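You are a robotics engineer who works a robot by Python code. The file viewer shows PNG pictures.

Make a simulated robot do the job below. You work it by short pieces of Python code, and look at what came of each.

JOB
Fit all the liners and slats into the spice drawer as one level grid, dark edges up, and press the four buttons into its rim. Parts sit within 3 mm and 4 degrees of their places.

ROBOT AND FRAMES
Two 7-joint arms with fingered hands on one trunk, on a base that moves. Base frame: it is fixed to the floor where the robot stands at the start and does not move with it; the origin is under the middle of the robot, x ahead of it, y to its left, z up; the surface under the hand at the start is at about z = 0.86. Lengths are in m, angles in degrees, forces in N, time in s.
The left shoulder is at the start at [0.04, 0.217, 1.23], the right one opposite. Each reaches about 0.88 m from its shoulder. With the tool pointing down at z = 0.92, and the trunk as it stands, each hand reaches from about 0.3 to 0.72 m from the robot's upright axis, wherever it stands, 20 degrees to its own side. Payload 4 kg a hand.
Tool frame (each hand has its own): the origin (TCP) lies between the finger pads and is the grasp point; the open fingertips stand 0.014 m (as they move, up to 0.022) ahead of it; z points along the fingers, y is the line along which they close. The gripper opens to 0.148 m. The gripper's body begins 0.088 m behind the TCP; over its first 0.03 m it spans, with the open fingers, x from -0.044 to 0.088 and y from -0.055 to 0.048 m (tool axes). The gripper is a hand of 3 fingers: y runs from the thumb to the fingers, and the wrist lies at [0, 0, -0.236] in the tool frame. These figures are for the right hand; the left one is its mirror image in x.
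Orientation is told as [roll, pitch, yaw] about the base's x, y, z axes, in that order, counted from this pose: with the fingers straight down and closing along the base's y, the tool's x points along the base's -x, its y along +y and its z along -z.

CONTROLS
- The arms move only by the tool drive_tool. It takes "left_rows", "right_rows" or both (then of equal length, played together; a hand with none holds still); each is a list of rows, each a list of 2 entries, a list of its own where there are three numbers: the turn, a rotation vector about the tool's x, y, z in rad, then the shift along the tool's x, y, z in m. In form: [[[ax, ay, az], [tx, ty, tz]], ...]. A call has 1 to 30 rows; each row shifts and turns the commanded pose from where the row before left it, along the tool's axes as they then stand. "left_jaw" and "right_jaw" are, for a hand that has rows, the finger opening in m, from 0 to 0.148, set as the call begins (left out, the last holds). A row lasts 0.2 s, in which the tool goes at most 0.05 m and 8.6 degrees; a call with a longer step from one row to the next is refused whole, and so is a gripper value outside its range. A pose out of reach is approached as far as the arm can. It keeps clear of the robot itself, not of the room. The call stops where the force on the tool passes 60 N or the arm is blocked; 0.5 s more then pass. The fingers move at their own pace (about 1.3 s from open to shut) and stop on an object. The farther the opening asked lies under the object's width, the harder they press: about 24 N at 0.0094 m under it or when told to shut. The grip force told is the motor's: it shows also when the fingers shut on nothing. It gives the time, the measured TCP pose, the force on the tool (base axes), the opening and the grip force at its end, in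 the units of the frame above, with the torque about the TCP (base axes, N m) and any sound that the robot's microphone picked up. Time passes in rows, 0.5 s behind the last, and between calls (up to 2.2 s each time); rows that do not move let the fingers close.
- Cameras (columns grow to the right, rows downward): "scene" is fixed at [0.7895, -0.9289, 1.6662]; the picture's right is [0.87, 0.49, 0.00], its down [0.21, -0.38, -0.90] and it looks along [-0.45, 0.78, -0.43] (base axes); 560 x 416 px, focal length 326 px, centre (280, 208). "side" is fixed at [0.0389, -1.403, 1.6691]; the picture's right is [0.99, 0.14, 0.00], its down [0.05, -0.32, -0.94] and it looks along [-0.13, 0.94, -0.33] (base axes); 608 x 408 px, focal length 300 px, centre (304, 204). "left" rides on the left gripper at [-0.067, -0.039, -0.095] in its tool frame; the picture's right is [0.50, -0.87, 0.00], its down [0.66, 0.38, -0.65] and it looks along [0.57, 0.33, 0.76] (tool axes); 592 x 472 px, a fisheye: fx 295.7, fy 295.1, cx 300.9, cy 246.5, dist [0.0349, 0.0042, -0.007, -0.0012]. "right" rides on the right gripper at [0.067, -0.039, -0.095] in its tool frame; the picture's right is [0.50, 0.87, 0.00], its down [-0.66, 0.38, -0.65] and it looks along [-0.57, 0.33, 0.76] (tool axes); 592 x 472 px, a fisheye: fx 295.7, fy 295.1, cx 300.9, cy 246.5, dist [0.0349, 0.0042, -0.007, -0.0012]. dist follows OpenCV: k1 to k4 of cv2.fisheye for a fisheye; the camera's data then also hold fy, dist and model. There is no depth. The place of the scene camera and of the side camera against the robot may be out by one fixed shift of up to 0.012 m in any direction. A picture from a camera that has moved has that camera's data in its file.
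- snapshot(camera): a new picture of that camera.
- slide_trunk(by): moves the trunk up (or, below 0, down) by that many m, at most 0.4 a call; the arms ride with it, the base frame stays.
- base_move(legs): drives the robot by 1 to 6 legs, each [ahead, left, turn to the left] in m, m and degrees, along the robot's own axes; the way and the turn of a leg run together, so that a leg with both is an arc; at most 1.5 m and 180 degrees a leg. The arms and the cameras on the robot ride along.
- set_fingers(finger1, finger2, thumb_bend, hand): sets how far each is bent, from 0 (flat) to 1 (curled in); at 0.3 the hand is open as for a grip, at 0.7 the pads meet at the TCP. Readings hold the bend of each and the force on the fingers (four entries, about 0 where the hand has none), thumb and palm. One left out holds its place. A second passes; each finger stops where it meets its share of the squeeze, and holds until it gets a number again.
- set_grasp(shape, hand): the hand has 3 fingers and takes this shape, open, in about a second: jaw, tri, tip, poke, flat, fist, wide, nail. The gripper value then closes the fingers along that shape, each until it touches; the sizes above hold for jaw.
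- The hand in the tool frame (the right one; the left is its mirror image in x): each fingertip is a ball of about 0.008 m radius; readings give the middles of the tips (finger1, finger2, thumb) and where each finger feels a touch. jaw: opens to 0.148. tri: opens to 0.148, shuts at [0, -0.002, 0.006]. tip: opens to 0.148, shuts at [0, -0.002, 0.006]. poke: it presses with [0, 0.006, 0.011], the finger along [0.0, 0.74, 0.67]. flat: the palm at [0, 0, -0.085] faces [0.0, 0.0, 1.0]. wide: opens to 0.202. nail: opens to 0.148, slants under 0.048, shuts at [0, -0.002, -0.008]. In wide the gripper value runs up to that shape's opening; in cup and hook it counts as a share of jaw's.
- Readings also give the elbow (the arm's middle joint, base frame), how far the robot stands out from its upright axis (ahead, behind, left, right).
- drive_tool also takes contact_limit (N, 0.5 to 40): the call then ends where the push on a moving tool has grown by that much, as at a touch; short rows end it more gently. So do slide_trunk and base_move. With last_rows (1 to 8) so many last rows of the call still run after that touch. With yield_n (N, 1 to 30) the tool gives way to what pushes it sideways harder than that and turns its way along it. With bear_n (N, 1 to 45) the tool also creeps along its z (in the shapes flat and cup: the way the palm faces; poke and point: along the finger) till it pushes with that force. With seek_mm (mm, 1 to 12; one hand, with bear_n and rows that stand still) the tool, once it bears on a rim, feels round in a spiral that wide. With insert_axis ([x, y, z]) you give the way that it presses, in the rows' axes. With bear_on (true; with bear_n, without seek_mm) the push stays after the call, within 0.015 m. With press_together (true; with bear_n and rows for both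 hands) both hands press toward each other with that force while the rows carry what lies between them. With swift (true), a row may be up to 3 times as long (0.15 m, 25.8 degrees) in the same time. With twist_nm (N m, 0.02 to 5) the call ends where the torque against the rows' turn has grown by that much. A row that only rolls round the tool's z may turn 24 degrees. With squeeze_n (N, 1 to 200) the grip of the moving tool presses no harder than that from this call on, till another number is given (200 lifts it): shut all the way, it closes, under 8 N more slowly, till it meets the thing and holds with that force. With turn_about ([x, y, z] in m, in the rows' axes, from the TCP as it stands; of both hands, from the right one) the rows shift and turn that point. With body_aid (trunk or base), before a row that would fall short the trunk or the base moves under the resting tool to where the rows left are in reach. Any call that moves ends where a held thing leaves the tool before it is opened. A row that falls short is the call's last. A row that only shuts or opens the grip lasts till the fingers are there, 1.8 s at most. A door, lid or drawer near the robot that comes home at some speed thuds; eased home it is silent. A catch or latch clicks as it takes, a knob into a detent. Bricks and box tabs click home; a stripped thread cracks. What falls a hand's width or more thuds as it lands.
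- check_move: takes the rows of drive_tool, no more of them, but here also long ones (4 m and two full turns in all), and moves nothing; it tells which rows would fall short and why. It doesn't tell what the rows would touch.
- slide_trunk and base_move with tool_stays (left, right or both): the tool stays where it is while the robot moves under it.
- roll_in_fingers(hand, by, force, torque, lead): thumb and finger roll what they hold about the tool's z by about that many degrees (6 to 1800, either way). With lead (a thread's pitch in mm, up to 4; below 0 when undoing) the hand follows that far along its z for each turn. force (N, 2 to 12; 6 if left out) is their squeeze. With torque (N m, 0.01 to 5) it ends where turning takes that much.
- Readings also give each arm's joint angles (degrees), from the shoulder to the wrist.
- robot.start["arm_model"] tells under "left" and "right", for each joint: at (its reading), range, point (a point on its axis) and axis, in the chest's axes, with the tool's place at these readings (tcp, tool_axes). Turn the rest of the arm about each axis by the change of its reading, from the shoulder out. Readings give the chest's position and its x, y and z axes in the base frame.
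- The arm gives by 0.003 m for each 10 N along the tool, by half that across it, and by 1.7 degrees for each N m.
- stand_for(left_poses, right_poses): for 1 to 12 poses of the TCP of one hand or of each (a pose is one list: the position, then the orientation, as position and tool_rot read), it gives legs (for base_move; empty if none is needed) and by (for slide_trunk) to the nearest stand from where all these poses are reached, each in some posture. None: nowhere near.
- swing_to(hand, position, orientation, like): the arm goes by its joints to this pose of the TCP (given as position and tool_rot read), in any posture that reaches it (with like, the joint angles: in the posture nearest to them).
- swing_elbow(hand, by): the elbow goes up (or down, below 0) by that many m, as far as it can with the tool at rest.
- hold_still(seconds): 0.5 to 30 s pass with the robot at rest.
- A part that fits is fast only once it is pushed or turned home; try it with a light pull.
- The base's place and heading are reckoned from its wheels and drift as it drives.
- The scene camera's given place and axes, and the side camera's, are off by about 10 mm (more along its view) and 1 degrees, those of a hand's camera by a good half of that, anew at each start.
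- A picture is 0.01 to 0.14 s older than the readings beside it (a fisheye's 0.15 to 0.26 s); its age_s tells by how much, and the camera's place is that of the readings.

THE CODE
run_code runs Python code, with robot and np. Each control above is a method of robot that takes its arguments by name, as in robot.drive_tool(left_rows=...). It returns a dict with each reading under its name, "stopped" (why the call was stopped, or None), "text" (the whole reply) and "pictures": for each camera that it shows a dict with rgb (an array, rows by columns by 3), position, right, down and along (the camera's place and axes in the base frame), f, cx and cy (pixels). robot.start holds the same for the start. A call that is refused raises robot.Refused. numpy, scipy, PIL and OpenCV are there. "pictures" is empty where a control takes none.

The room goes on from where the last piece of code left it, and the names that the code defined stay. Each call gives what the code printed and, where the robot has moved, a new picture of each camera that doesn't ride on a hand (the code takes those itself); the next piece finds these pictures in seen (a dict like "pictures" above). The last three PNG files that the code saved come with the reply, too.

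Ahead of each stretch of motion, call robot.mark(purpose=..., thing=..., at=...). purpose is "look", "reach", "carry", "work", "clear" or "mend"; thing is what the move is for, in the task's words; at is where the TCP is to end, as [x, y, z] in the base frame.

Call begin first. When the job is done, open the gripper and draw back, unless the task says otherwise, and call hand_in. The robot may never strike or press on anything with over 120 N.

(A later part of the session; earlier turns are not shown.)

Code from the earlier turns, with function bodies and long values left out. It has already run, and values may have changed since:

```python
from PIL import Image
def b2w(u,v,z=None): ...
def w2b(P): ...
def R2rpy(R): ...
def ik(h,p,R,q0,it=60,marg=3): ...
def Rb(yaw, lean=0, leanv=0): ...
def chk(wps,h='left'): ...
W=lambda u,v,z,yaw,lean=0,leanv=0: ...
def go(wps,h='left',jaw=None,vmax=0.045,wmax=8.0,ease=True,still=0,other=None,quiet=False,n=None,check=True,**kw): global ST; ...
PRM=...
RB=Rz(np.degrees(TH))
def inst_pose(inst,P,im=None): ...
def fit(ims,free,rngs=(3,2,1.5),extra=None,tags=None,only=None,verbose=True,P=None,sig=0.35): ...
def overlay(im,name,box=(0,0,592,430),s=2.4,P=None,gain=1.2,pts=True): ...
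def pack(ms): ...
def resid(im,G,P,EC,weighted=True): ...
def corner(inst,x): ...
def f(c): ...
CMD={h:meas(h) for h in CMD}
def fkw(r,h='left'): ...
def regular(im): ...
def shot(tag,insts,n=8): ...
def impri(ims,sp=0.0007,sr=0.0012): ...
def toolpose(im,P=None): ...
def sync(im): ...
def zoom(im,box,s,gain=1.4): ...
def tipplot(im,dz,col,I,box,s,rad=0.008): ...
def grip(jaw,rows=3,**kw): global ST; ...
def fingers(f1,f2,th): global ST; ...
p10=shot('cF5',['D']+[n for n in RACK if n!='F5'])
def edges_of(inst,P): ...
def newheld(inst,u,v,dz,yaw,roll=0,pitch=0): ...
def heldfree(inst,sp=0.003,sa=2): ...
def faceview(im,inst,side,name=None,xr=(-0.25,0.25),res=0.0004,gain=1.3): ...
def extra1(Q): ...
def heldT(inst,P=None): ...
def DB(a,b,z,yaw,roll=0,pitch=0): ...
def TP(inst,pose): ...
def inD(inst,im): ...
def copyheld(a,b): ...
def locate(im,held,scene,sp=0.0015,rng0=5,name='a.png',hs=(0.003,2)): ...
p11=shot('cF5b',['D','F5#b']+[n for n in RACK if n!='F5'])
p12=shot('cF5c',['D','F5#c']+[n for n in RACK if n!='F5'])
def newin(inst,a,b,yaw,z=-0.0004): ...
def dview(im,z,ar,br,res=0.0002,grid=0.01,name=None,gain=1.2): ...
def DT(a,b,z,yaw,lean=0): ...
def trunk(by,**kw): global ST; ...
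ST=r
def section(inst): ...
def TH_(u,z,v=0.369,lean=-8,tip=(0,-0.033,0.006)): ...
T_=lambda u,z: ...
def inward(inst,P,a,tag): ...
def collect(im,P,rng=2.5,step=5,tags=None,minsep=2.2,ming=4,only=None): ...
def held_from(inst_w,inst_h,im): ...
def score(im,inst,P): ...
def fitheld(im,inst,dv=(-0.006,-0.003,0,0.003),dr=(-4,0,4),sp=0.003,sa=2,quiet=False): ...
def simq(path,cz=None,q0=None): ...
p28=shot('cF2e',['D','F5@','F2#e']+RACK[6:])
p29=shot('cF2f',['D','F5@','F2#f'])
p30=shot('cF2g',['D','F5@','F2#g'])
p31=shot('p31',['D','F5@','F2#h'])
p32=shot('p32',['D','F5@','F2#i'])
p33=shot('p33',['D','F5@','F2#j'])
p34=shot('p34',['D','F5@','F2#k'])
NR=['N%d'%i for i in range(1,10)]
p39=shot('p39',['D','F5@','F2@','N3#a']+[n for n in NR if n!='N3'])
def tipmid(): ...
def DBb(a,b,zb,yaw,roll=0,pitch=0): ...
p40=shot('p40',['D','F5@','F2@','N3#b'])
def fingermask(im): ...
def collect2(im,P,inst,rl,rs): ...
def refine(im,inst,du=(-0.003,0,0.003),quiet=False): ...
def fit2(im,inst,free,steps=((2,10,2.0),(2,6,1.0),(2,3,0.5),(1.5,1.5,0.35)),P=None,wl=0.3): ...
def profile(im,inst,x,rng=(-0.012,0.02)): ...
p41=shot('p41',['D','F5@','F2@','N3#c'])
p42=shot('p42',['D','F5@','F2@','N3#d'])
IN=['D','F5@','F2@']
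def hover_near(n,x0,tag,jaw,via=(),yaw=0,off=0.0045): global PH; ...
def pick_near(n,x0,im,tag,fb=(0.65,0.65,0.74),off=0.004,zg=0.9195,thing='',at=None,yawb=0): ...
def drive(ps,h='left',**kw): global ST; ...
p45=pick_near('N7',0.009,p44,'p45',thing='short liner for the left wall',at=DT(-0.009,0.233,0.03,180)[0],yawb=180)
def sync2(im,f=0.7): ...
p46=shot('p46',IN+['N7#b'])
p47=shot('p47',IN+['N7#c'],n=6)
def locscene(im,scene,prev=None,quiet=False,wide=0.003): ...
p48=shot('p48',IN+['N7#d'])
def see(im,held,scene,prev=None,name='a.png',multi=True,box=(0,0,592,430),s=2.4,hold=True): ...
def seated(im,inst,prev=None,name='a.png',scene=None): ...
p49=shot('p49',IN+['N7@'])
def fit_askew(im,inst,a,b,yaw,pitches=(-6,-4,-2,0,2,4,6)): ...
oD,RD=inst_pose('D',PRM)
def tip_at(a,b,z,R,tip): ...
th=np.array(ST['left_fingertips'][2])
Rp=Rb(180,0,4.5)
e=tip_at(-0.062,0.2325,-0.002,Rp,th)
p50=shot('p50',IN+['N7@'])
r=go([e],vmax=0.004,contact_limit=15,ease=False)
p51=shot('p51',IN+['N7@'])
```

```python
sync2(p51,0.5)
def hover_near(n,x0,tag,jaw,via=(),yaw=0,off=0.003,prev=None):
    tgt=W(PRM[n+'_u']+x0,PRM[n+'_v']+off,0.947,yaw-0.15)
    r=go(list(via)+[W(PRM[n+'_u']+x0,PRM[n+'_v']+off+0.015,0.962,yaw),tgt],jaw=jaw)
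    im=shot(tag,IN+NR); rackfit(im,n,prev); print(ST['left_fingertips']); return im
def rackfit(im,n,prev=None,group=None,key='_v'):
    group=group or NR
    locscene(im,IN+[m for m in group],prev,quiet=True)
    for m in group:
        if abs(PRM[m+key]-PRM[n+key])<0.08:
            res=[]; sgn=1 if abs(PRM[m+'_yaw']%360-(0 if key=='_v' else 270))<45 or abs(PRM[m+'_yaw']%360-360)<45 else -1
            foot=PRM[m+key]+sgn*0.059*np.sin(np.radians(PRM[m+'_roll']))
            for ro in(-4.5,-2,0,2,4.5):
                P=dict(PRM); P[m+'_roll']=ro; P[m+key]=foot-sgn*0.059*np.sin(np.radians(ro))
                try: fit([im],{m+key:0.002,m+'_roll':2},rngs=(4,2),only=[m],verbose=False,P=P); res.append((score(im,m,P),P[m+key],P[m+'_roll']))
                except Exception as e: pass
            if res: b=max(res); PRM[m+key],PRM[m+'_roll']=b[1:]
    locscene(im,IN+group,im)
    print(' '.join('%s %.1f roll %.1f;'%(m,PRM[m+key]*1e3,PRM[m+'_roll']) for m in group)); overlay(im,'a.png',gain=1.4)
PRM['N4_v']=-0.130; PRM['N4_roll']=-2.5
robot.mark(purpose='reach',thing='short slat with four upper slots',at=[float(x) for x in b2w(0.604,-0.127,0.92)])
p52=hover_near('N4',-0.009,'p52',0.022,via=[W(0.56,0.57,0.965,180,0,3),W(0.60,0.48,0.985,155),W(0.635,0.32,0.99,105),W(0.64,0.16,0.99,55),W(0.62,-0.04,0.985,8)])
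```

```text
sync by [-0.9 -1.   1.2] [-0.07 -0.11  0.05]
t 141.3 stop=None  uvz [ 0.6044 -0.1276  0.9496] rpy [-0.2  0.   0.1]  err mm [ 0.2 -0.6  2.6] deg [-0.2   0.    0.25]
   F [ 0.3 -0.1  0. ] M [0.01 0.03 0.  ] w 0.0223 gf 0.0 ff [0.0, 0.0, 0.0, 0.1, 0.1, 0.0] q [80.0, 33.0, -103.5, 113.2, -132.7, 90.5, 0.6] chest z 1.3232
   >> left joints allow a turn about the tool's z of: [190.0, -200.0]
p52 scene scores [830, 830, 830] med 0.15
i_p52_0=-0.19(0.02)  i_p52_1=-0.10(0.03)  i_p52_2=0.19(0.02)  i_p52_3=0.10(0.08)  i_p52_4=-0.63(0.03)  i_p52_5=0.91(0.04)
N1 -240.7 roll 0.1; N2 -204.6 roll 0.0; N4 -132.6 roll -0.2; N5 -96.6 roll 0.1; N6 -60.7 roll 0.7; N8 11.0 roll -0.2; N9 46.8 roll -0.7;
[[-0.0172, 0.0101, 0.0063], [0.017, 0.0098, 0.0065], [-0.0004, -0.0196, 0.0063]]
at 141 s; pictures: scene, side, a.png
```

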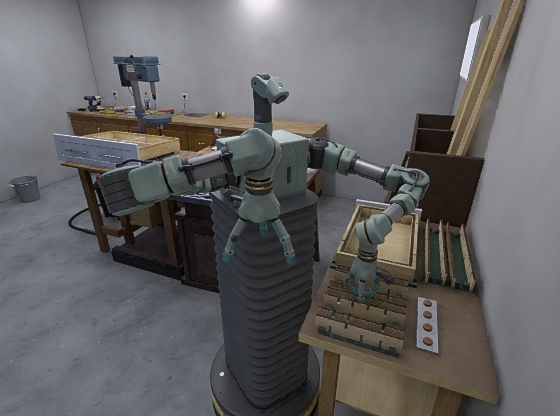

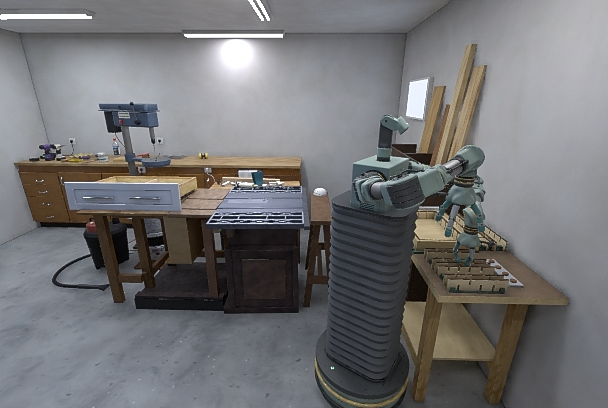

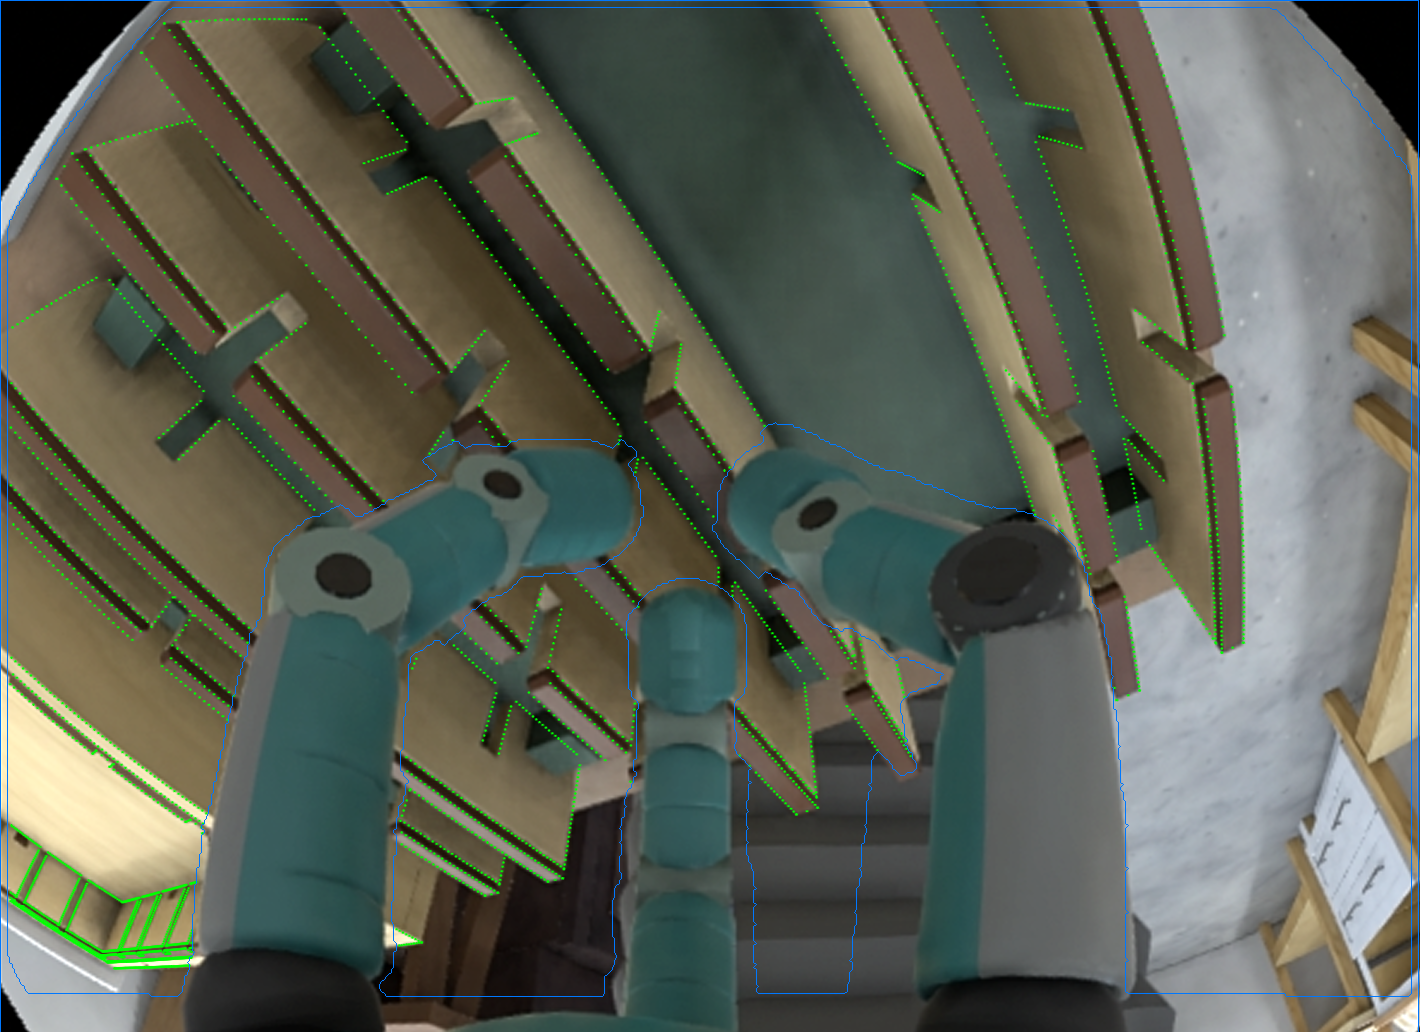

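```python
def pick_near(n,x0,im,tag,fb=(0.64,0.64,0.76),off=0.002,zg=0.918,thing='',at=None,yawb=0):
    sync2(im,0.7); u=PRM[n+'_u']+x0; v=PRM[n+'_v']+off
    r=go([W(u,v+0.0015,0.938,-0.15),W(u,v+0.0015,0.928,-0.15),W(u,v,zg,-0.15)],vmax=0.005,contact_limit=3,ease=False)
    r=fingers(*fb)
    p0,R_=CMD['left']
    robot.mark(purpose='carry',thing=thing,at=[float(x) for x in at])
    rows=[0.004,0.009,0.015,0.021,0.028,0.038,0.052,0.066,0.078]
    ps=[(p0+[0,0,z],R_) for z in rows]
    r=drive(ps); print(r['left_bend'],r['left_fingertips'],r.get('left_touch'))
    NR.remove(n); inst=n+'#a'
    newheld(inst,-x0,tipmid()+0.001,0.007,yawb,0,0)
    im2=shot(tag,IN+NR+[inst])
    fitheld(im2,inst,dv=(-0.002,0,0.002,0.004),dr=(-8,-4,0,4,8),quiet=True)
    see(im2,inst,IN+NR,multi=False); return im2
p53=pick_near('N4',-0.009,p52,'p53',thing='short slat with four upper slots',at=DT(-0.009,PRM['P4'],-0.006,0)[0])
```

```text
sync by [ 0.3 -0.1  2.2] [-0.31 -0.07  0.29]
t 143.2 stop=None  uvz [ 0.6053 -0.132   0.9175] rpy [-0.2  0.1 -0.4]  err mm [ 1.1 -1.4 -0.5] deg [-0.2   0.1  -0.25]
   F [-0.2  0.7 -0.2] M [ 0.03 -0.03  0.01] w 0.0223 gf 0.0 ff [0.0, 0.1, 0.0, 0.1, 0.0, 0.0] q [76.7, 31.6, -104.5, 109.7, -134.6, 87.8, 0.1] chest z 1.3232
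   >> left joints allow a turn about the tool's z of: [190.0, -200.0]
t 144.3 stop=None  uvz [ 0.6053 -0.1325  0.9197] rpy [ 0.2  0.3 -0.5]  err mm [ 1.1 -1.9  1.7] deg [ 0.2   0.3  -0.35]
   F [ 0.2 -2.8  0.1] M [-0.02  0.    0.01] w 0.0099 gf 18.7 ff [8.8, 8.1, 0.1, 0.0, 20.1, 0.1] q [76.9, 31.2, -104.6, 109.1, -134.0, 88.0, -0.3] chest z 1.3232
   bend [0.63, 0.63, 0.71] tips [[-0.0171, 0.0115, 0.0067], [0.0176, 0.0118, 0.0075], [0.0002, -0.0063, 0.0049]] touch [[-0.017, 0.0063, 0.0066], [0.0173, 0.0055, 0.0073], [0.0005, -0.0016, 0.0055]]
t 146.6 stop=None  uvz [ 0.606  -0.1313  0.9957] rpy [ 0.2  0.4 -0.4]  err mm [ 1.8 -0.6 -0.3] deg [ 0.2   0.4  -0.25]
   F [-0.2 -0.2  1. ] M [0.03 0.02 0.  ] w 0.0097 gf 19.9 ff [10.2, 9.4, 0.0, 0.0, 19.5, 0.1] q [85.4, 33.0, -101.5, 114.9, -127.9, 94.6, -1.6] chest z 1.3232
   >> left joints allow a turn about the tool's z of: [180.0, -200.0]
[0.63, 0.63, 0.72] [[-0.0178, 0.0126, 0.0057], [0.0159, 0.0134, 0.007], [-0.0002, -0.0036, 0.004]] [[-0.0173, 0.0072, 0.0053], [0.0169, 0.0087, 0.0048], [-0.0001, 0.0007, 0.005]]
p53 scene scores [502, 502] med 0.14
i_p53_0=-0.06(0.03)  i_p53_1=-0.18(0.04)  i_p53_2=0.10(0.03)  i_p53_3=-0.81(0.17)  i_p53_4=-0.52(0.08)  i_p53_5=-1.77(0.08)
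scores [(99, 33), (99, 33), (99, 33)]
N4#a_u=9.47(0.05)  N4#a_v=6.35(0.05)  N4#a_dz=6.88(0.12)  N4#a_yaw=-2.19(0.03)  N4#a_roll=-4.91(0.09)  N4#a_pitch=5.04(0.10)
N4#a in the drawer: mm [   2.35 -490.29   67.87] yaw -2.14 pitch 5.20 roll -4.81  bottom ends [-134.1 -490.2   21. ] [ 127.7 -499.9   -2.8]
at 147 s; pictures: scene, side, a.png
```

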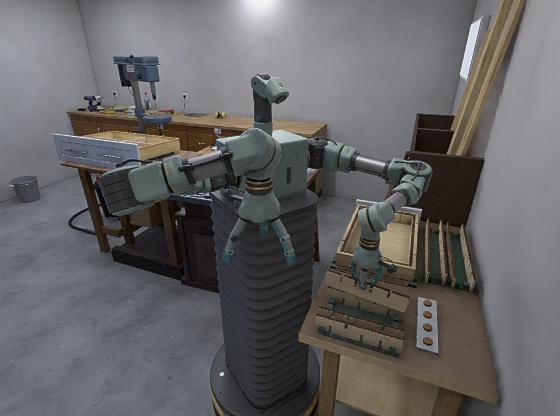

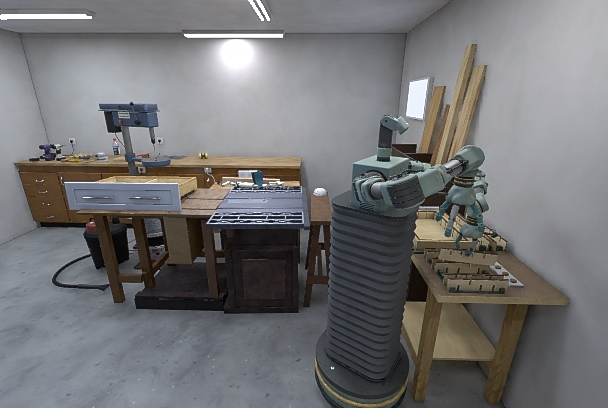

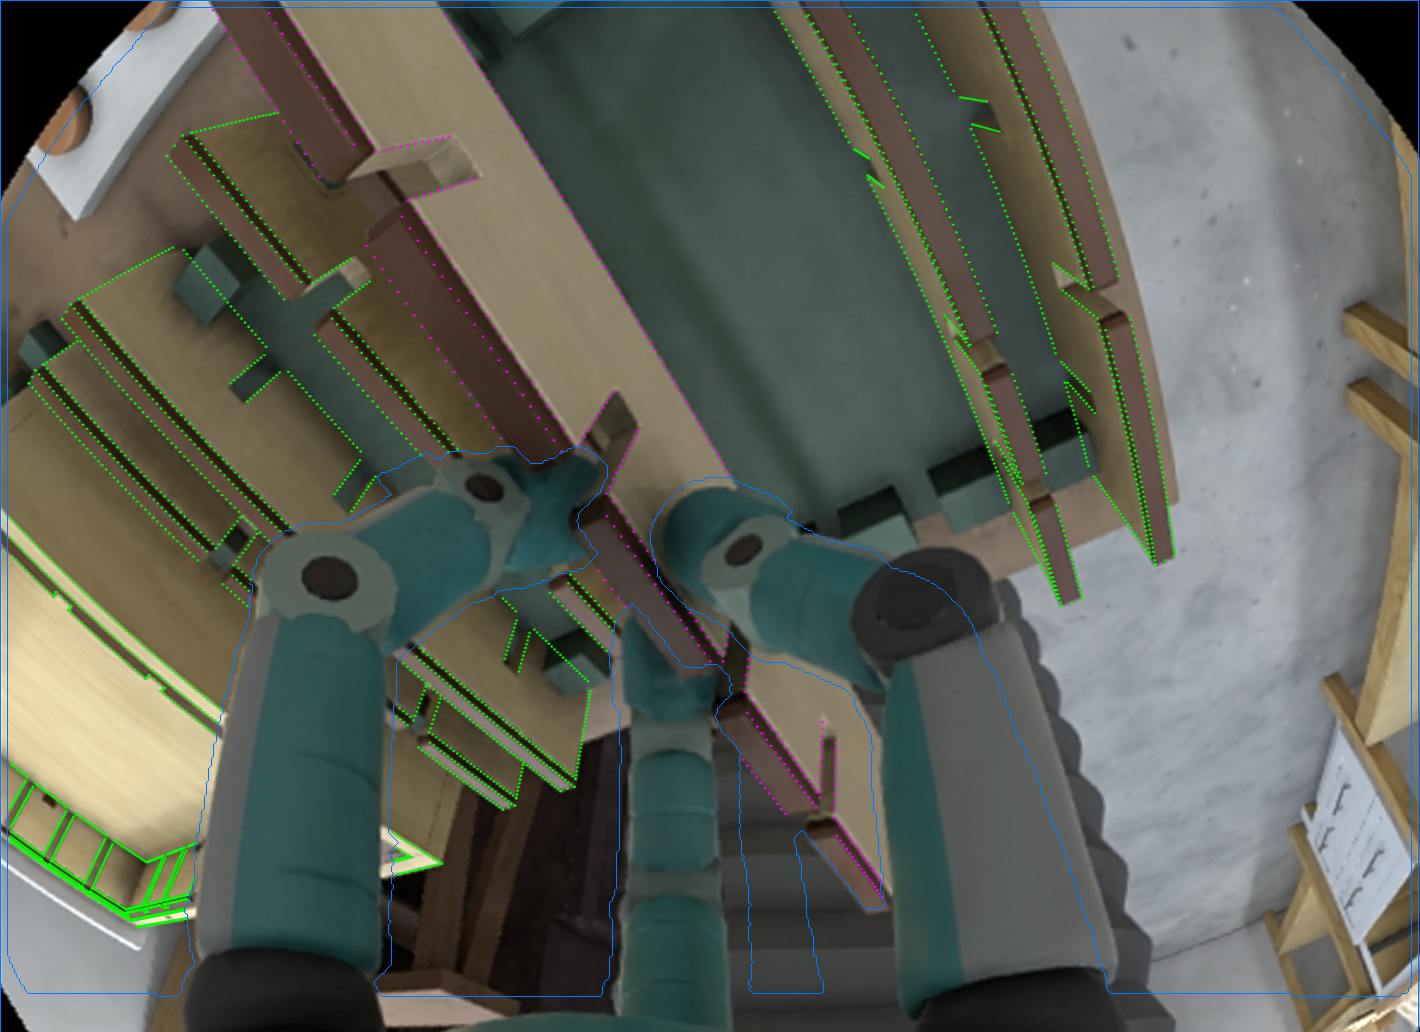

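```python
A1=faceview(p52,'N5',1,None,xr=(-0.145,-0.06),res=0.00012,gain=1.8)
A2=faceview(p53,'N8',-1,None,xr=(0.06,0.145),res=0.00012,gain=1.8)
Image.fromarray(np.hstack([A1,A2])).save('a.png')
```

```text
at 147 s; pictures: a.png
```

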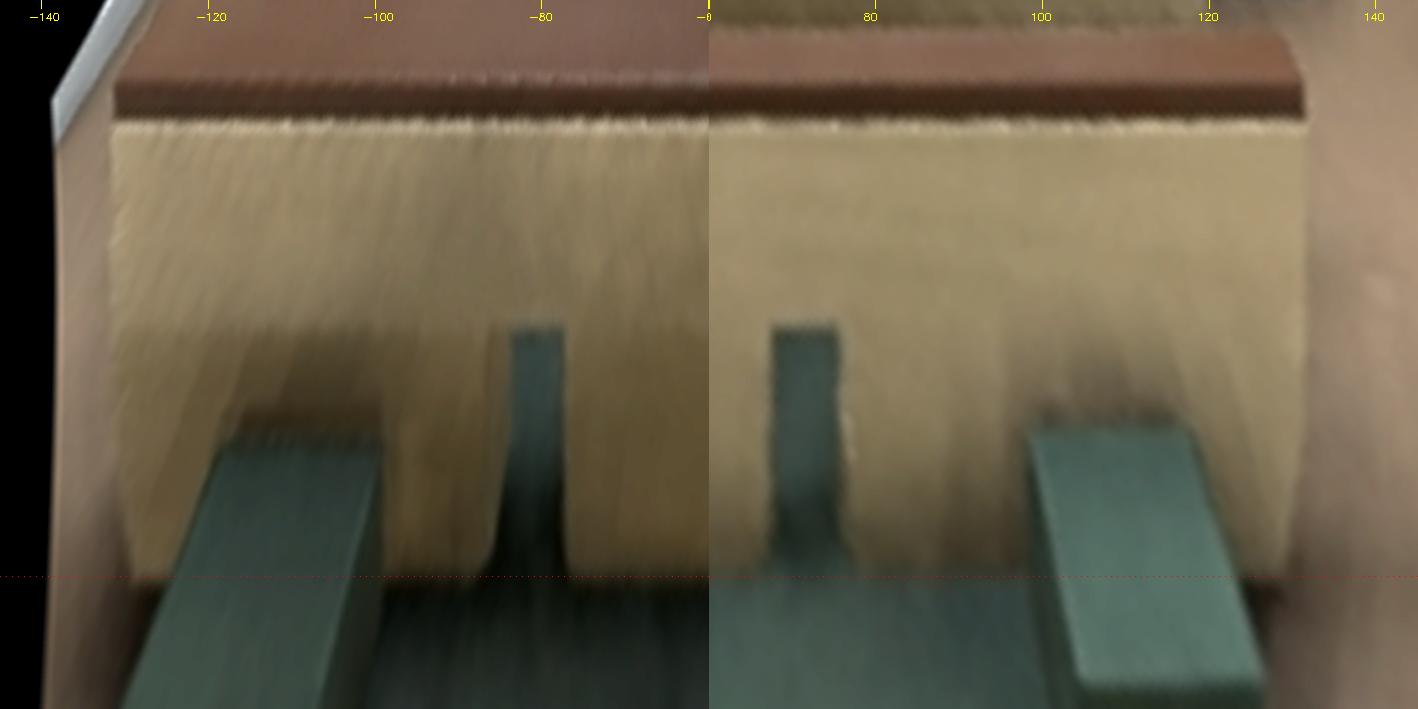

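```python
sync2(p53,0.6)
def Pb(k): return PRM[k]+0.0
def short_hover(I_,k,roll,zb=0.005): return TP(I_,DBb(0,Pb(k)+0.001*np.sign(roll),zb,0,roll=roll))
I_='N4#a'
hov=short_hover(I_,'P4',-6)
path=[TP(I_,DBb(0.005,-0.42,0.02,0,roll=-5)),TP(I_,DBb(0.035,-0.22,0.022,0,roll=-5)),TP(I_,DBb(0.008,-0.05,0.018,0,roll=-6)),hov]
print(w2b(hov[0]),R2rpy(RB.T@hov[1]))
r=go(path,vmax=0.04)
copyheld('N4#a','N4#b')
p54=shot('p54',IN+['N4#b'])
see(p54,'N4#b',IN); print(r['left_bend'],r['left_fingertips'])
```

```text
sync by [ 0.6 -0.6 -1.3] [ 0.06  0.09 -0.07]
[0.6065 0.3554 0.9891] [-1.2863 -4.9928  1.9877]
t 150.6 stop=None  uvz [0.609  0.3574 0.9903] rpy [-1.2 -4.9  1.7]  err mm [2.5 2.  1.2] deg [ 0.08  0.1  -0.28]
   F [0.  0.2 0. ] M [-0.01  0.02 -0.01] w 0.0097 gf 19.0 ff [10.1, 9.4, 0.0, 0.0, 19.5, 0.0] q [86.7, 121.5, -110.5, 130.6, -129.9, 79.2, -64.5] chest z 1.3223
   >> left joints allow a turn about the tool's z of: [200.0, -270.0]
p54 scene scores [366, 366] med 0.13
i_p54_0=0.01(0.03)  i_p54_1=-0.03(0.06)  i_p54_2=0.05(0.02)  i_p54_3=2.05(0.14)  i_p54_4=-2.21(0.15)  i_p54_5=1.73(0.08)
scores [(87, 33), (87, 33), (87, 33)]
N4#b_u=9.87(0.05)  N4#b_v=5.95(0.04)  N4#b_dz=6.81(0.13)  N4#b_yaw=-2.55(0.04)  N4#b_roll=-4.38(0.09)  N4#b_pitch=5.21(0.11)
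N4#b in the drawer: mm [ 4.83 -4.11 65.54] yaw -0.61 pitch 0.17 roll -5.39  bottom ends [-126.9   -8.3    7. ] [136.1 -11.1   6.2]
[0.63, 0.63, 0.72] [[-0.0178, 0.0126, 0.0057], [0.0159, 0.0134, 0.007], [-0.0002, -0.0036, 0.004]]
at 151 s; pictures: scene, side, a.png
```

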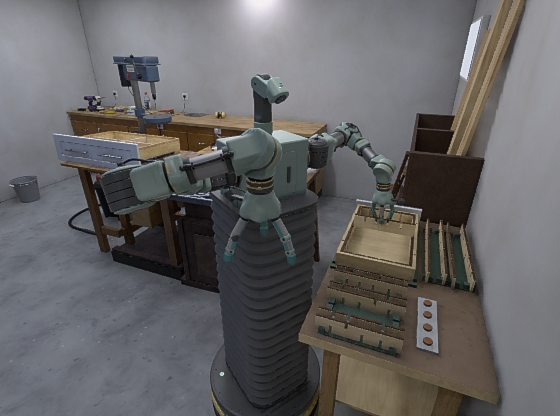

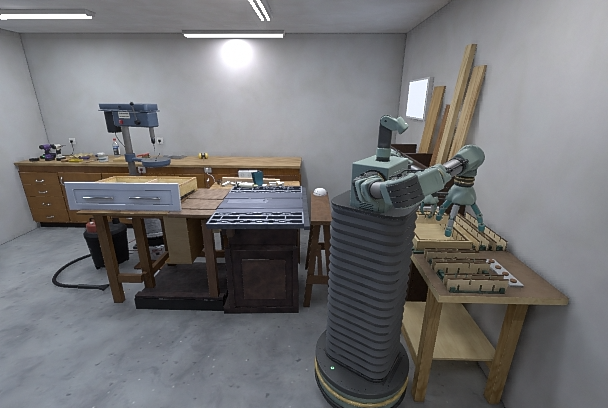

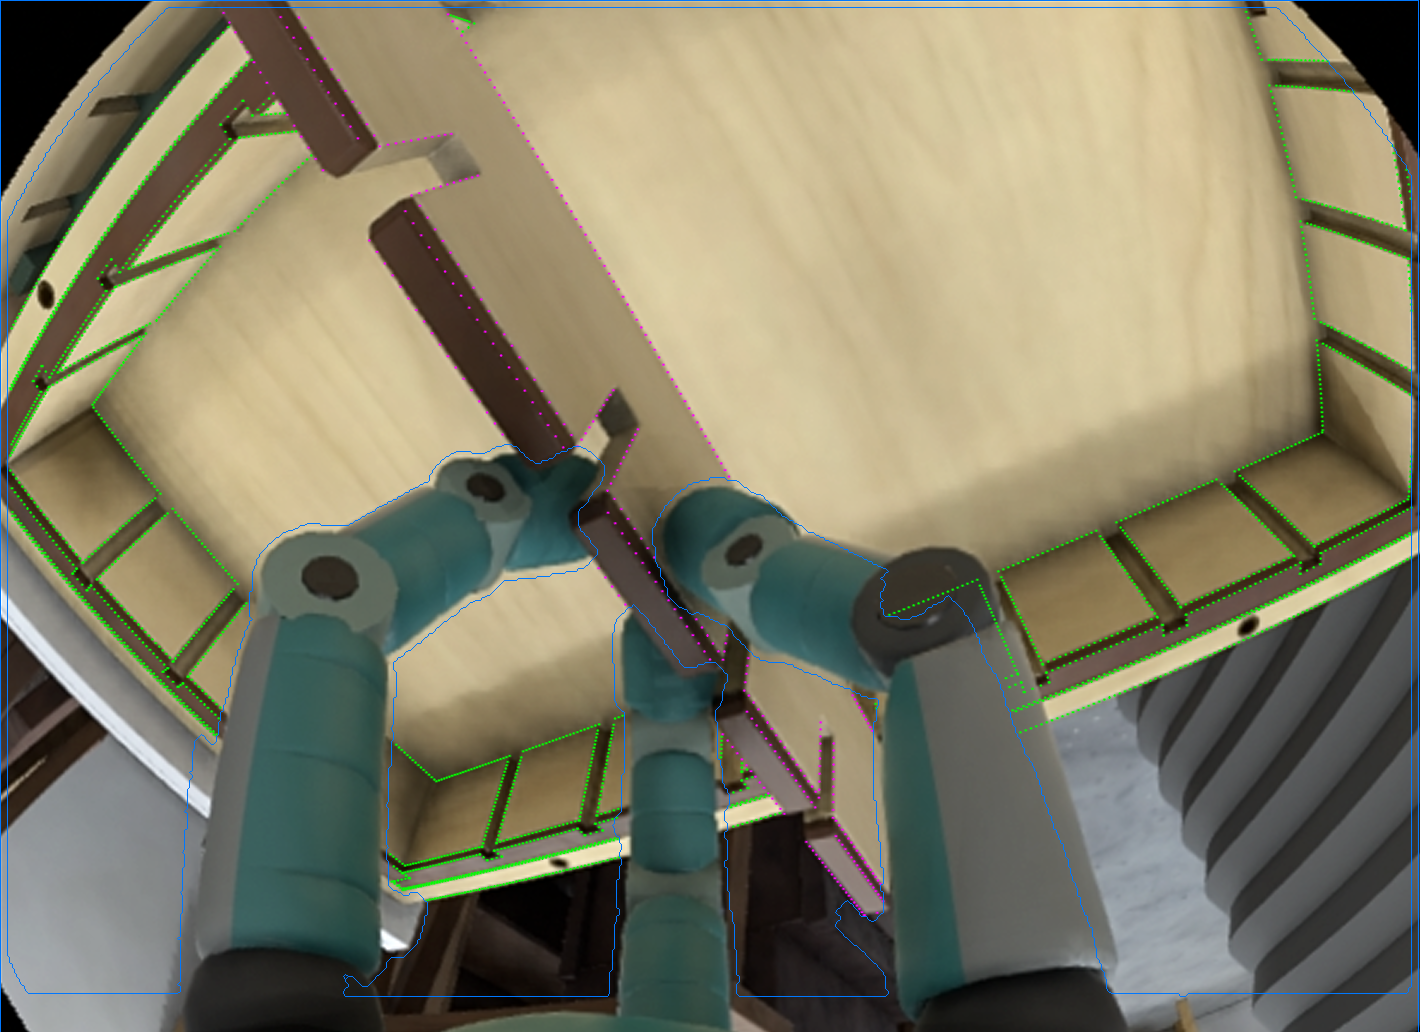

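```python
def insert(I_,a,b,yaw,roll,depth=0.012,off=0.0014,lim=6,skew=0):
    """the foot goes down beside the groove's line, low edge inside, slides over to the groove's side and sinks"""
    s=np.sign(roll); n=np.array([-np.sin(np.radians(yaw)),np.cos(np.radians(yaw))])
    P_=lambda d,z,ro:TP(I_,DBb(a+n[0]*d*s,b+n[1]*d*s,z,yaw+skew,roll=ro))
    path=[P_(off,0.003,roll),P_(off,-0.0013,roll),P_(-0.001,-0.0022,roll),P_(-0.0004,-0.006,roll*0.7),P_(0,-depth,roll*0.25)]
    return go(path,vmax=0.002,wmax=1.2,contact_limit=lim,ease=False)
sync2(p54,0.9)
r=insert('N4#b',0,PRM['P4'],0,-6)
copyheld('N4#b','N4#c')
p55=shot('p55',IN+['N4#c'])
see(p55,'N4#c',IN,p54); print(r['left_bend'],r['left_fingertips'])
```

```text
sync by [ 3.9 -0.9  1.5] [ 0.05  0.01 -0.22]
t 153.4 stop=None  uvz [0.6036 0.3531 0.9722] rpy [ 2.4 -5.3  2. ]  err mm [-2.5  0.5  0.2] deg [-0.26  0.01 -0.02]
   F [-0.3  0.2 -0.2] M [0.05 0.01 0.01] w 0.0096 gf 19.8 ff [10.3, 9.6, 0.0, 0.0, 19.3, 0.1] q [86.7, 118.9, -115.1, 132.4, -137.4, 79.6, -57.5] chest z 1.3223
   >> left joints allow a turn about the tool's z of: [190.0, -260.0]
p55 scene scores [350, 350, 350] med 0.13
i_p55_0=-0.34(0.03)  i_p55_1=-0.18(0.06)  i_p55_2=-0.10(0.03)  i_p55_3=2.39(0.16)  i_p55_4=-1.10(0.15)  i_p55_5=1.89(0.08)
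scores [(83, 32), (83, 32), (83, 32)]
N4#c_u=9.83(0.05)  N4#c_v=5.81(0.04)  N4#c_dz=6.82(0.14)  N4#c_yaw=-2.44(0.04)  N4#c_roll=-3.60(0.10)  N4#c_pitch=5.21(0.11)
N4#c in the drawer: mm [ 0.07 -7.11 48.31] yaw -0.03 pitch -0.16 roll -1.37  bottom ends [-131.3   -8.5  -11.2] [131.8  -8.6 -10.5]
[0.63, 0.63, 0.72] [[-0.0169, 0.0132, 0.0062], [0.0159, 0.0134, 0.007], [-0.0002, -0.0036, 0.004]]
at 153 s; pictures: scene, side, a.png
```

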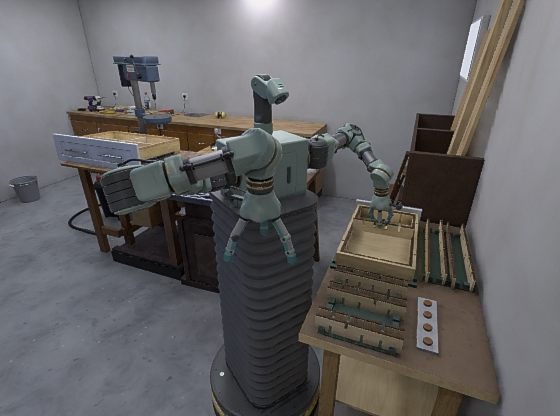

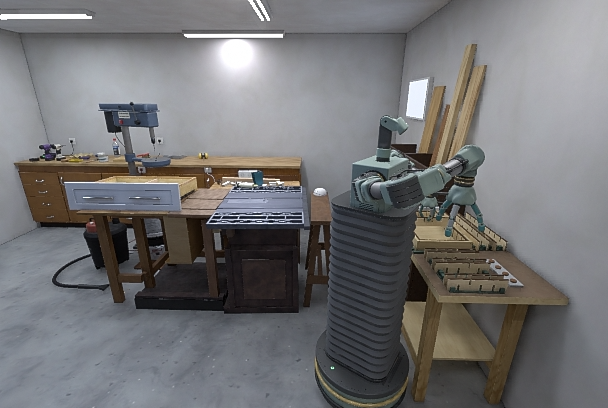

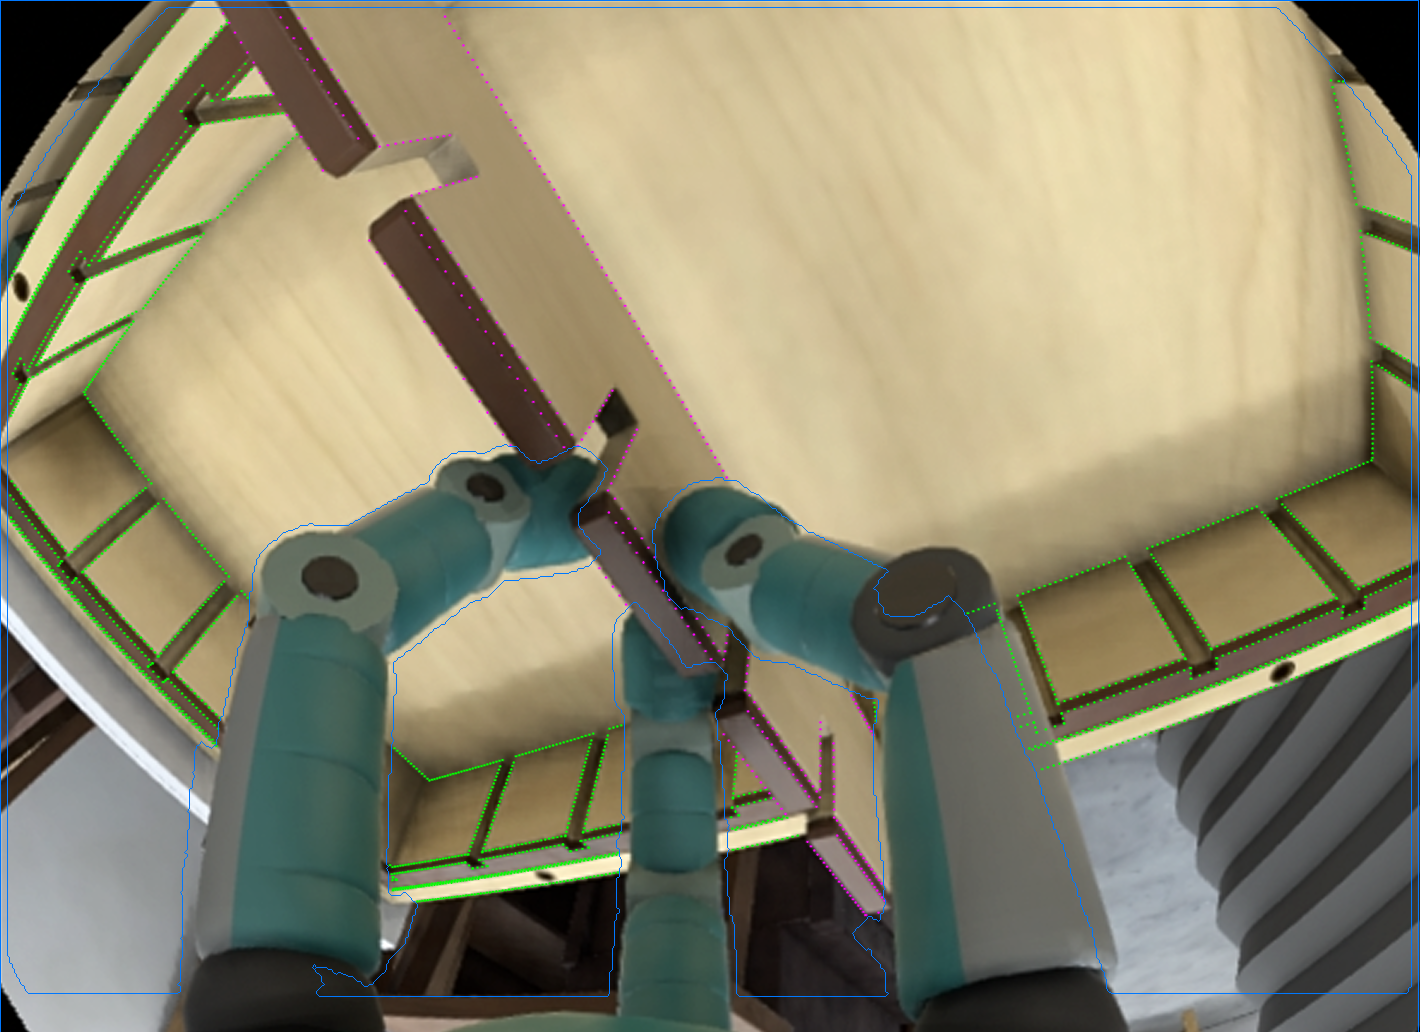

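```python
sync2(p55,0.7)
I_='N4#c'
r=go([TP(I_,DBb(0,PRM['P4'],-0.030,0)),TP(I_,DBb(0,PRM['P4'],-0.0615,0))],vmax=0.005,wmax=1,contact_limit=5,ease=False)
robot.mark(purpose='clear',thing='short slat with four upper slots',at=[float(x) for x in CMD['left'][0]+[0,0,0.04]])
r=grip(0.022,2)
newin('N4@',0,PRM['P4'],0)
p56=shot('p56',IN+['N4@']); locscene(p56,IN,p55); fit_askew(p56,'N4@',0,PRM['P4'],0,(0,)); overlay(p56,'a.png',gain=1.3)
for ln in (10,12,15):
    print(ln); chk([W(0.62,0.357,0.99,-10),W(0.80,0.365,0.99,-70,6),W(0.95,0.3695,0.975,-90,ln),W(0.967,0.3695,0.95,-90,ln),W(0.967,0.3695,0.917,-90,ln)])
simq([W(0.62,0.357,0.99,-10),W(0.80,0.365,0.99,-70,6),W(0.95,0.3695,0.975,-90,12),W(0.967,0.3695,0.917,-90,12),W(0.967,0.3695,1.0,-90,12),W(0.633,0.365,1.0,-90,5),W(0.633,0.365,0.95,-90,5)])
```

```text
sync by [ 0.1 -0.4  0.8] [-0.44 -0.11 -0.1 ]
t 156.4 stop=stopped in row 11 (left hand): the force on the tool changed by as much as was asked; the commanded pose now lies on the row's line, as far along as the tool got  uvz [0.6051 0.3536 0.9234] rpy [ 3.7 -5.2  1.8]  err mm [-1.1  2.2  0.9] deg [0.3  0.16 0.02]
   F [1.1 2.  2.5] M [ 0.08 -0.01 -0.01] w 0.0099 gf 19.4 ff [10.7, 9.9, 0.0, 0.0, 19.1, 0.0] q [86.6, 114.1, -124.2, 129.5, -142.4, 72.4, -49.1] chest z 1.3126
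   >> left joints allow a turn about the tool's z of: [190.0, -260.0]
   >> stopped in row 11 (left hand): the force on the tool changed by as much as was asked; the commanded pose now lies on the row's line, as far along as the tool got
t 157.4 stop=None  uvz [0.6061 0.3539 0.9214] rpy [ 3.6 -5.3  1.9]  err mm [ 1.1  0.4 -2. ] deg [-0.1  -0.1   0.09]
   F [ 0.5  1.1 -0.6] M [-0.01  0.01  0.  ] w 0.0257 gf 0.2 ff [0.6, 0.5, 0.1, 0.0, 0.0, 0.0] q [86.7, 114.1, -124.4, 129.4, -142.3, 72.1, -49.1] chest z 1.3126
   >> left joints allow a turn about the tool's z of: [190.0, -260.0]
   tips [[-0.0205, 0.0155, 0.0062], [0.0226, 0.0169, 0.007], [-0.0009, -0.0159, 0.0048]] touch [[-0.0213, 0.0072, 0.0067], [0.0187, 0.0084, 0.0074], None] mean F [-0.1   0.72  1.37]
p56 scene scores [308, 308, 306] med 0.13
i_p56_0=0.04(0.03)  i_p56_1=-0.10(0.06)  i_p56_2=-0.13(0.03)  i_p56_3=0.53(0.13)  i_p56_4=-2.90(0.13)  i_p56_5=2.19(0.10)
[99]
N4@ in the drawer: mm [ 0.02 -8.38 -0.78] yaw 0.03 pitch 0.39 roll 0.03  bottom ends [-131.9   -8.4  -59.1] [131.1  -8.3 -60.9]
10
left hand would fall short: row 13, 14, 15 (row 13: joint 1, 5 at its end (1 is at the shoulder); short by 0.017 m and 2.0 degrees; another posture of the arm reaches the last pose; with body_aid the robot looks for a place from which the rows are in reach)
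left fingertips at the last pose, as now bent (base frame): [[0.933, 0.463, 0.912], [0.929, 0.507, 0.913], [0.9, 0.481, 0.909]]
12
left hand would fall short: row 13, 14, 15 (row 13: joint 1, 5 at its end (1 is at the shoulder); short by 0.009 m and 1.0 degrees; another posture of the arm reaches the last pose; with body_aid the robot looks for a place from which the rows are in reach)
left fingertips at the last pose, as now bent (base frame): [[0.933, 0.463, 0.913], [0.93, 0.507, 0.913], [0.901, 0.481, 0.909]]
15
left hand would fall short: row 14, 15 (row 14: joint 1, 5 at its end (1 is at the shoulder); short by 0.04 m and 1.0 degrees; another posture of the arm reaches the last pose; with body_aid the robot looks for a place from which the rows are in reach)
left fingertips at the last pose, as now bent (base frame): [[0.933, 0.463, 0.914], [0.93, 0.507, 0.914], [0.901, 0.481, 0.908]]
[0.6093 0.3546 0.9425] [  84  114 -118  128 -136   74  -58] 0.0000 [0.42 0.52 1.31]
[0.6608 0.3588 0.99  ] [  78  111 -101  119 -122   81  -93] 0.0000 [0.45 0.51 1.33]
[0.7305 0.3619 0.99  ] [  76  104  -97  107 -119   79 -120] 0.0000 [0.49 0.49 1.32]
[0.8003 0.365  0.99  ] [  76   96  -94   92 -115   78 -151] 0.0000 [0.53 0.47 1.31]
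[0.9308 0.3689 0.9769] [ 112   77 -145   66  -93   58 -171] 0.0610 [0.62 0.39 1.34]
[0.967  0.3695 0.9685] [ 109   72 -146   60  -88   52 -171] 0.0534 [0.63 0.39 1.31]
[0.8673 0.3682 1.    ] [ 127   88 -146   81 -113   74 -171] 0.0145 [0.57 0.45 1.31]
[0.7361 0.3664 1.    ] [  64  106  -87  108 -115   72 -161] 0.0000 [0.49 0.5  1.35]
[0.633  0.365  0.9719] [  64  114  -99  125 -122   62 -147] 0.0000 [0.43 0.51 1.36]
[0.633 0.365 0.95 ] [  64  112 -103  123 -124   59 -144] 0.0000 [0.45 0.51 1.36]
at 157 s; pictures: scene, side, a.png
```

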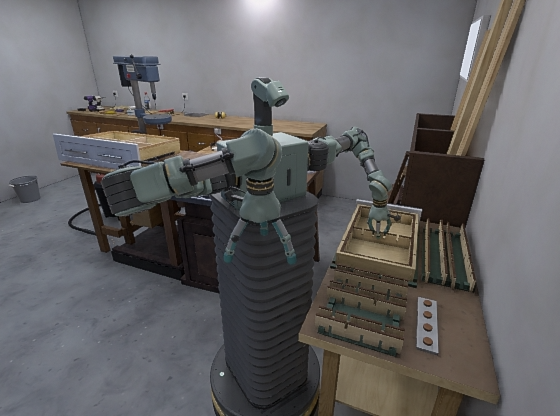

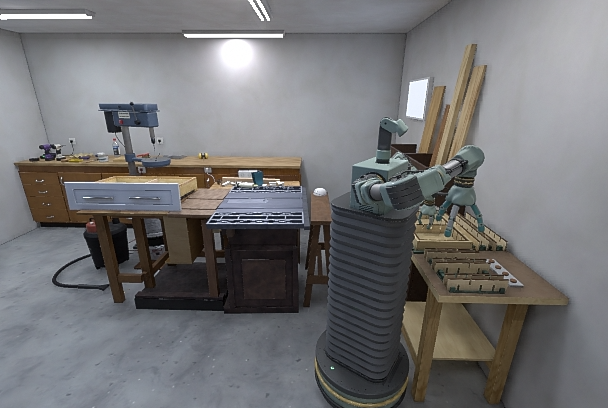

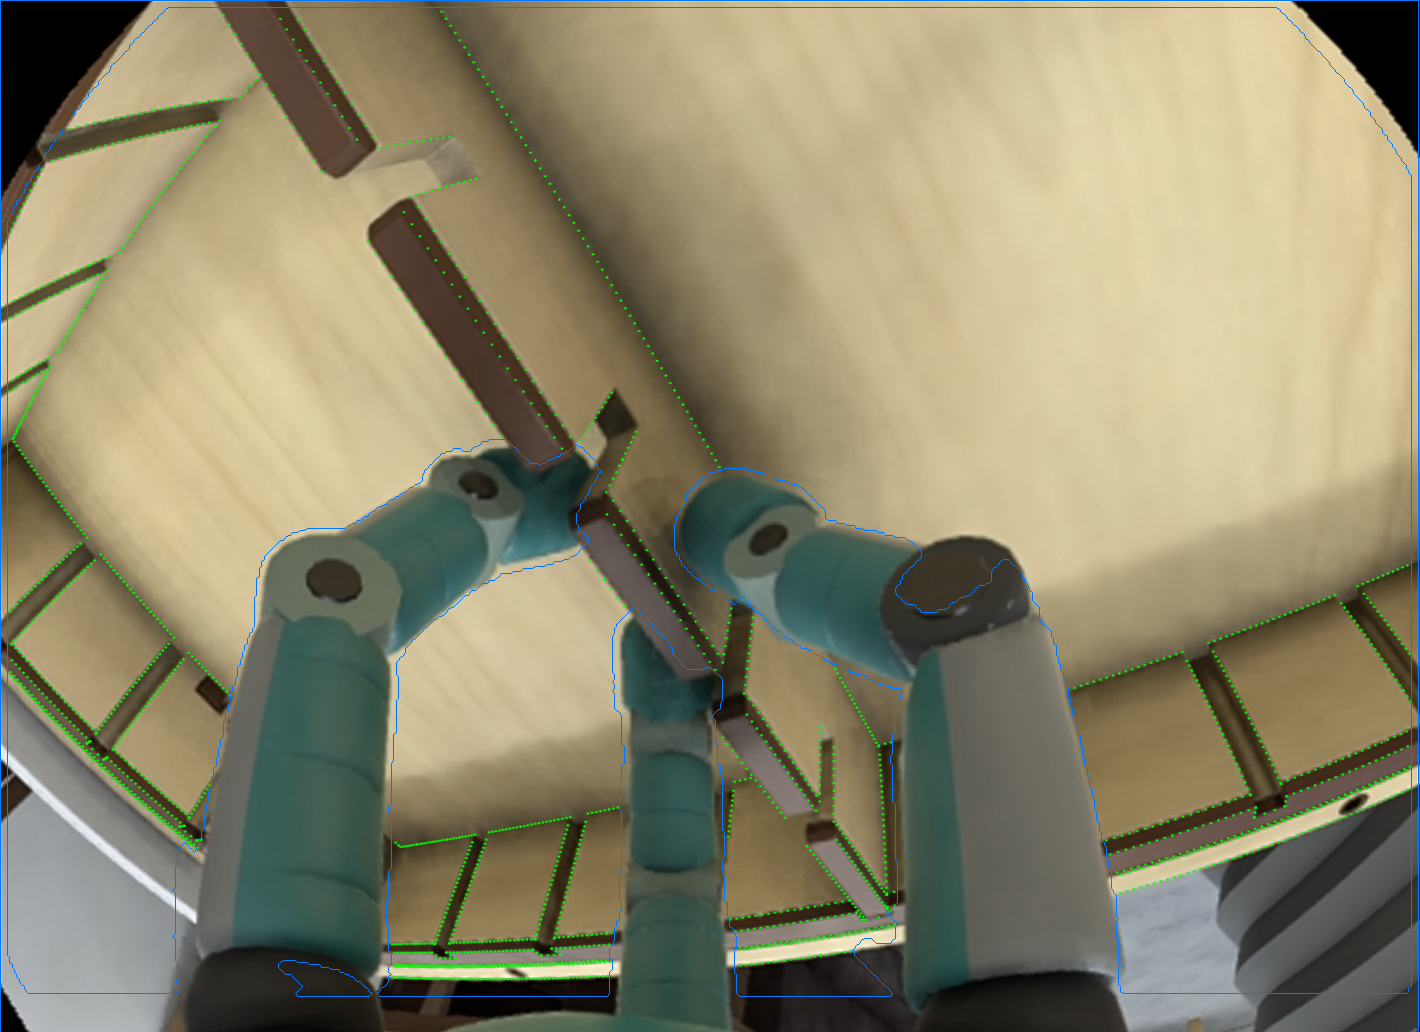

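```python
PRM['N4@_pitch']=0; PRM['N4@_dz']=0.932; IN.append('N4@')
rs=np.random.RandomState(0); rngJ=np.array(robot.start['arm_model']['left']['range'])
def postures(pose,cz,N=40):
    C=np.array(ST['chest axes']).T; c=np.array(ST['chest position']); c[2]=cz; out=[]
    for i in range(N):
        q0=np.array([rs.uniform(20,160),rs.uniform(40,120),rs.uniform(-145,-40),rs.uniform(40,120),rs.uniform(-160,-60),rs.uniform(30,130),rs.choice([-150,150])])
        q,e,el=ik('left',C.T@(pose[0]-c),C.T@pose[1],q0,marg=1)
        if e<1e-3: out.append(np.r_[q,w2b(c+C@el)])
    out=np.array(out)
    if len(out): 
        out=out[np.argsort(out[:,-1])]
        for o in out[np.linspace(0,len(out)-1,min(7,len(out))).astype(int)]: print('   ',np.round(o[:7]).astype(int),np.round(o[7:],2))
    else: print('    none')
for cz in(1.31,1.23,1.15):
    print('chest',cz,'pick'); postures(W(0.967,0.3695,0.917,-90,11),cz)
print('place'); postures(W(0.633,0.365,0.98,-90,5),1.25)
```

```text
chest 1.31 pick
    [  57   59  -50   22 -127   80  150] [0.66 0.31 1.21]
    [  62   60  -72   22 -108   75  152] [0.66 0.31 1.22]
    [ 66  60 -88  22 -94  72 153] [0.66 0.31 1.23]
    [  70   60 -104   22  -81   69  152] [0.66 0.31 1.23]
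    [  74   59 -123   22  -64   66  151] [0.67 0.3  1.24]
    [  77   58 -137   22  -50   64  149] [0.67 0.3  1.24]
    [  78   57 -142   22  -46   63  149] [0.67 0.3  1.24]
chest 1.23 pick
    [  63   68  -59   38 -128   90  156] [0.64 0.35 1.17]
    [  71   69  -77   38 -116   84  158] [0.65 0.35 1.19]
    [  78   69  -91   38 -107   81  160] [0.65 0.35 1.2 ]
    [  82   69  -99   38 -101   78  160] [0.65 0.35 1.2 ]
    [  86   69 -109   39  -94   76  161] [0.65 0.35 1.21]
    [  91   68 -121   39  -86   73  161] [0.65 0.35 1.22]
    [  99   65 -141   38  -70   67  159] [0.66 0.34 1.23]
chest 1.15 pick
    [  62   66  -29   42 -162  114  143] [0.65 0.35 1.1 ]
    [  73   70  -57   42 -140  104  151] [0.64 0.36 1.12]
    [  82   71  -75   42 -128   99  154] [0.64 0.36 1.14]
    [  88   72  -87   42 -121   95  156] [0.64 0.36 1.15]
    [  94   72  -99   42 -114   92  158] [0.64 0.36 1.16]
    [ 100   71 -110   42 -107   89  158] [0.64 0.36 1.17]
    [ 115   67 -144   42  -82   78  159] [0.65 0.35 1.2 ]
place
    [ 133  128 -113  128 -163  144  159] [0.39 0.49 1.1 ]
    [ 124  126 -111  128 -152  131  170] [0.39 0.51 1.13]
    [ 123  125 -111  128 -151  130  171] [0.38 0.51 1.14]
    [ 123  125 -111  128 -150  129  171] [0.38 0.51 1.14]
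    [  87  120  -97  128 -126   94 -166] [0.39 0.53 1.26]
    [  67  120  -87  128 -117   78 -158] [0.4  0.52 1.31]
    [-15 137 -63 128 -30   4 171] [0.55 0.34 1.49]
at 157 s; pictures: none, as the robot has not moved
```

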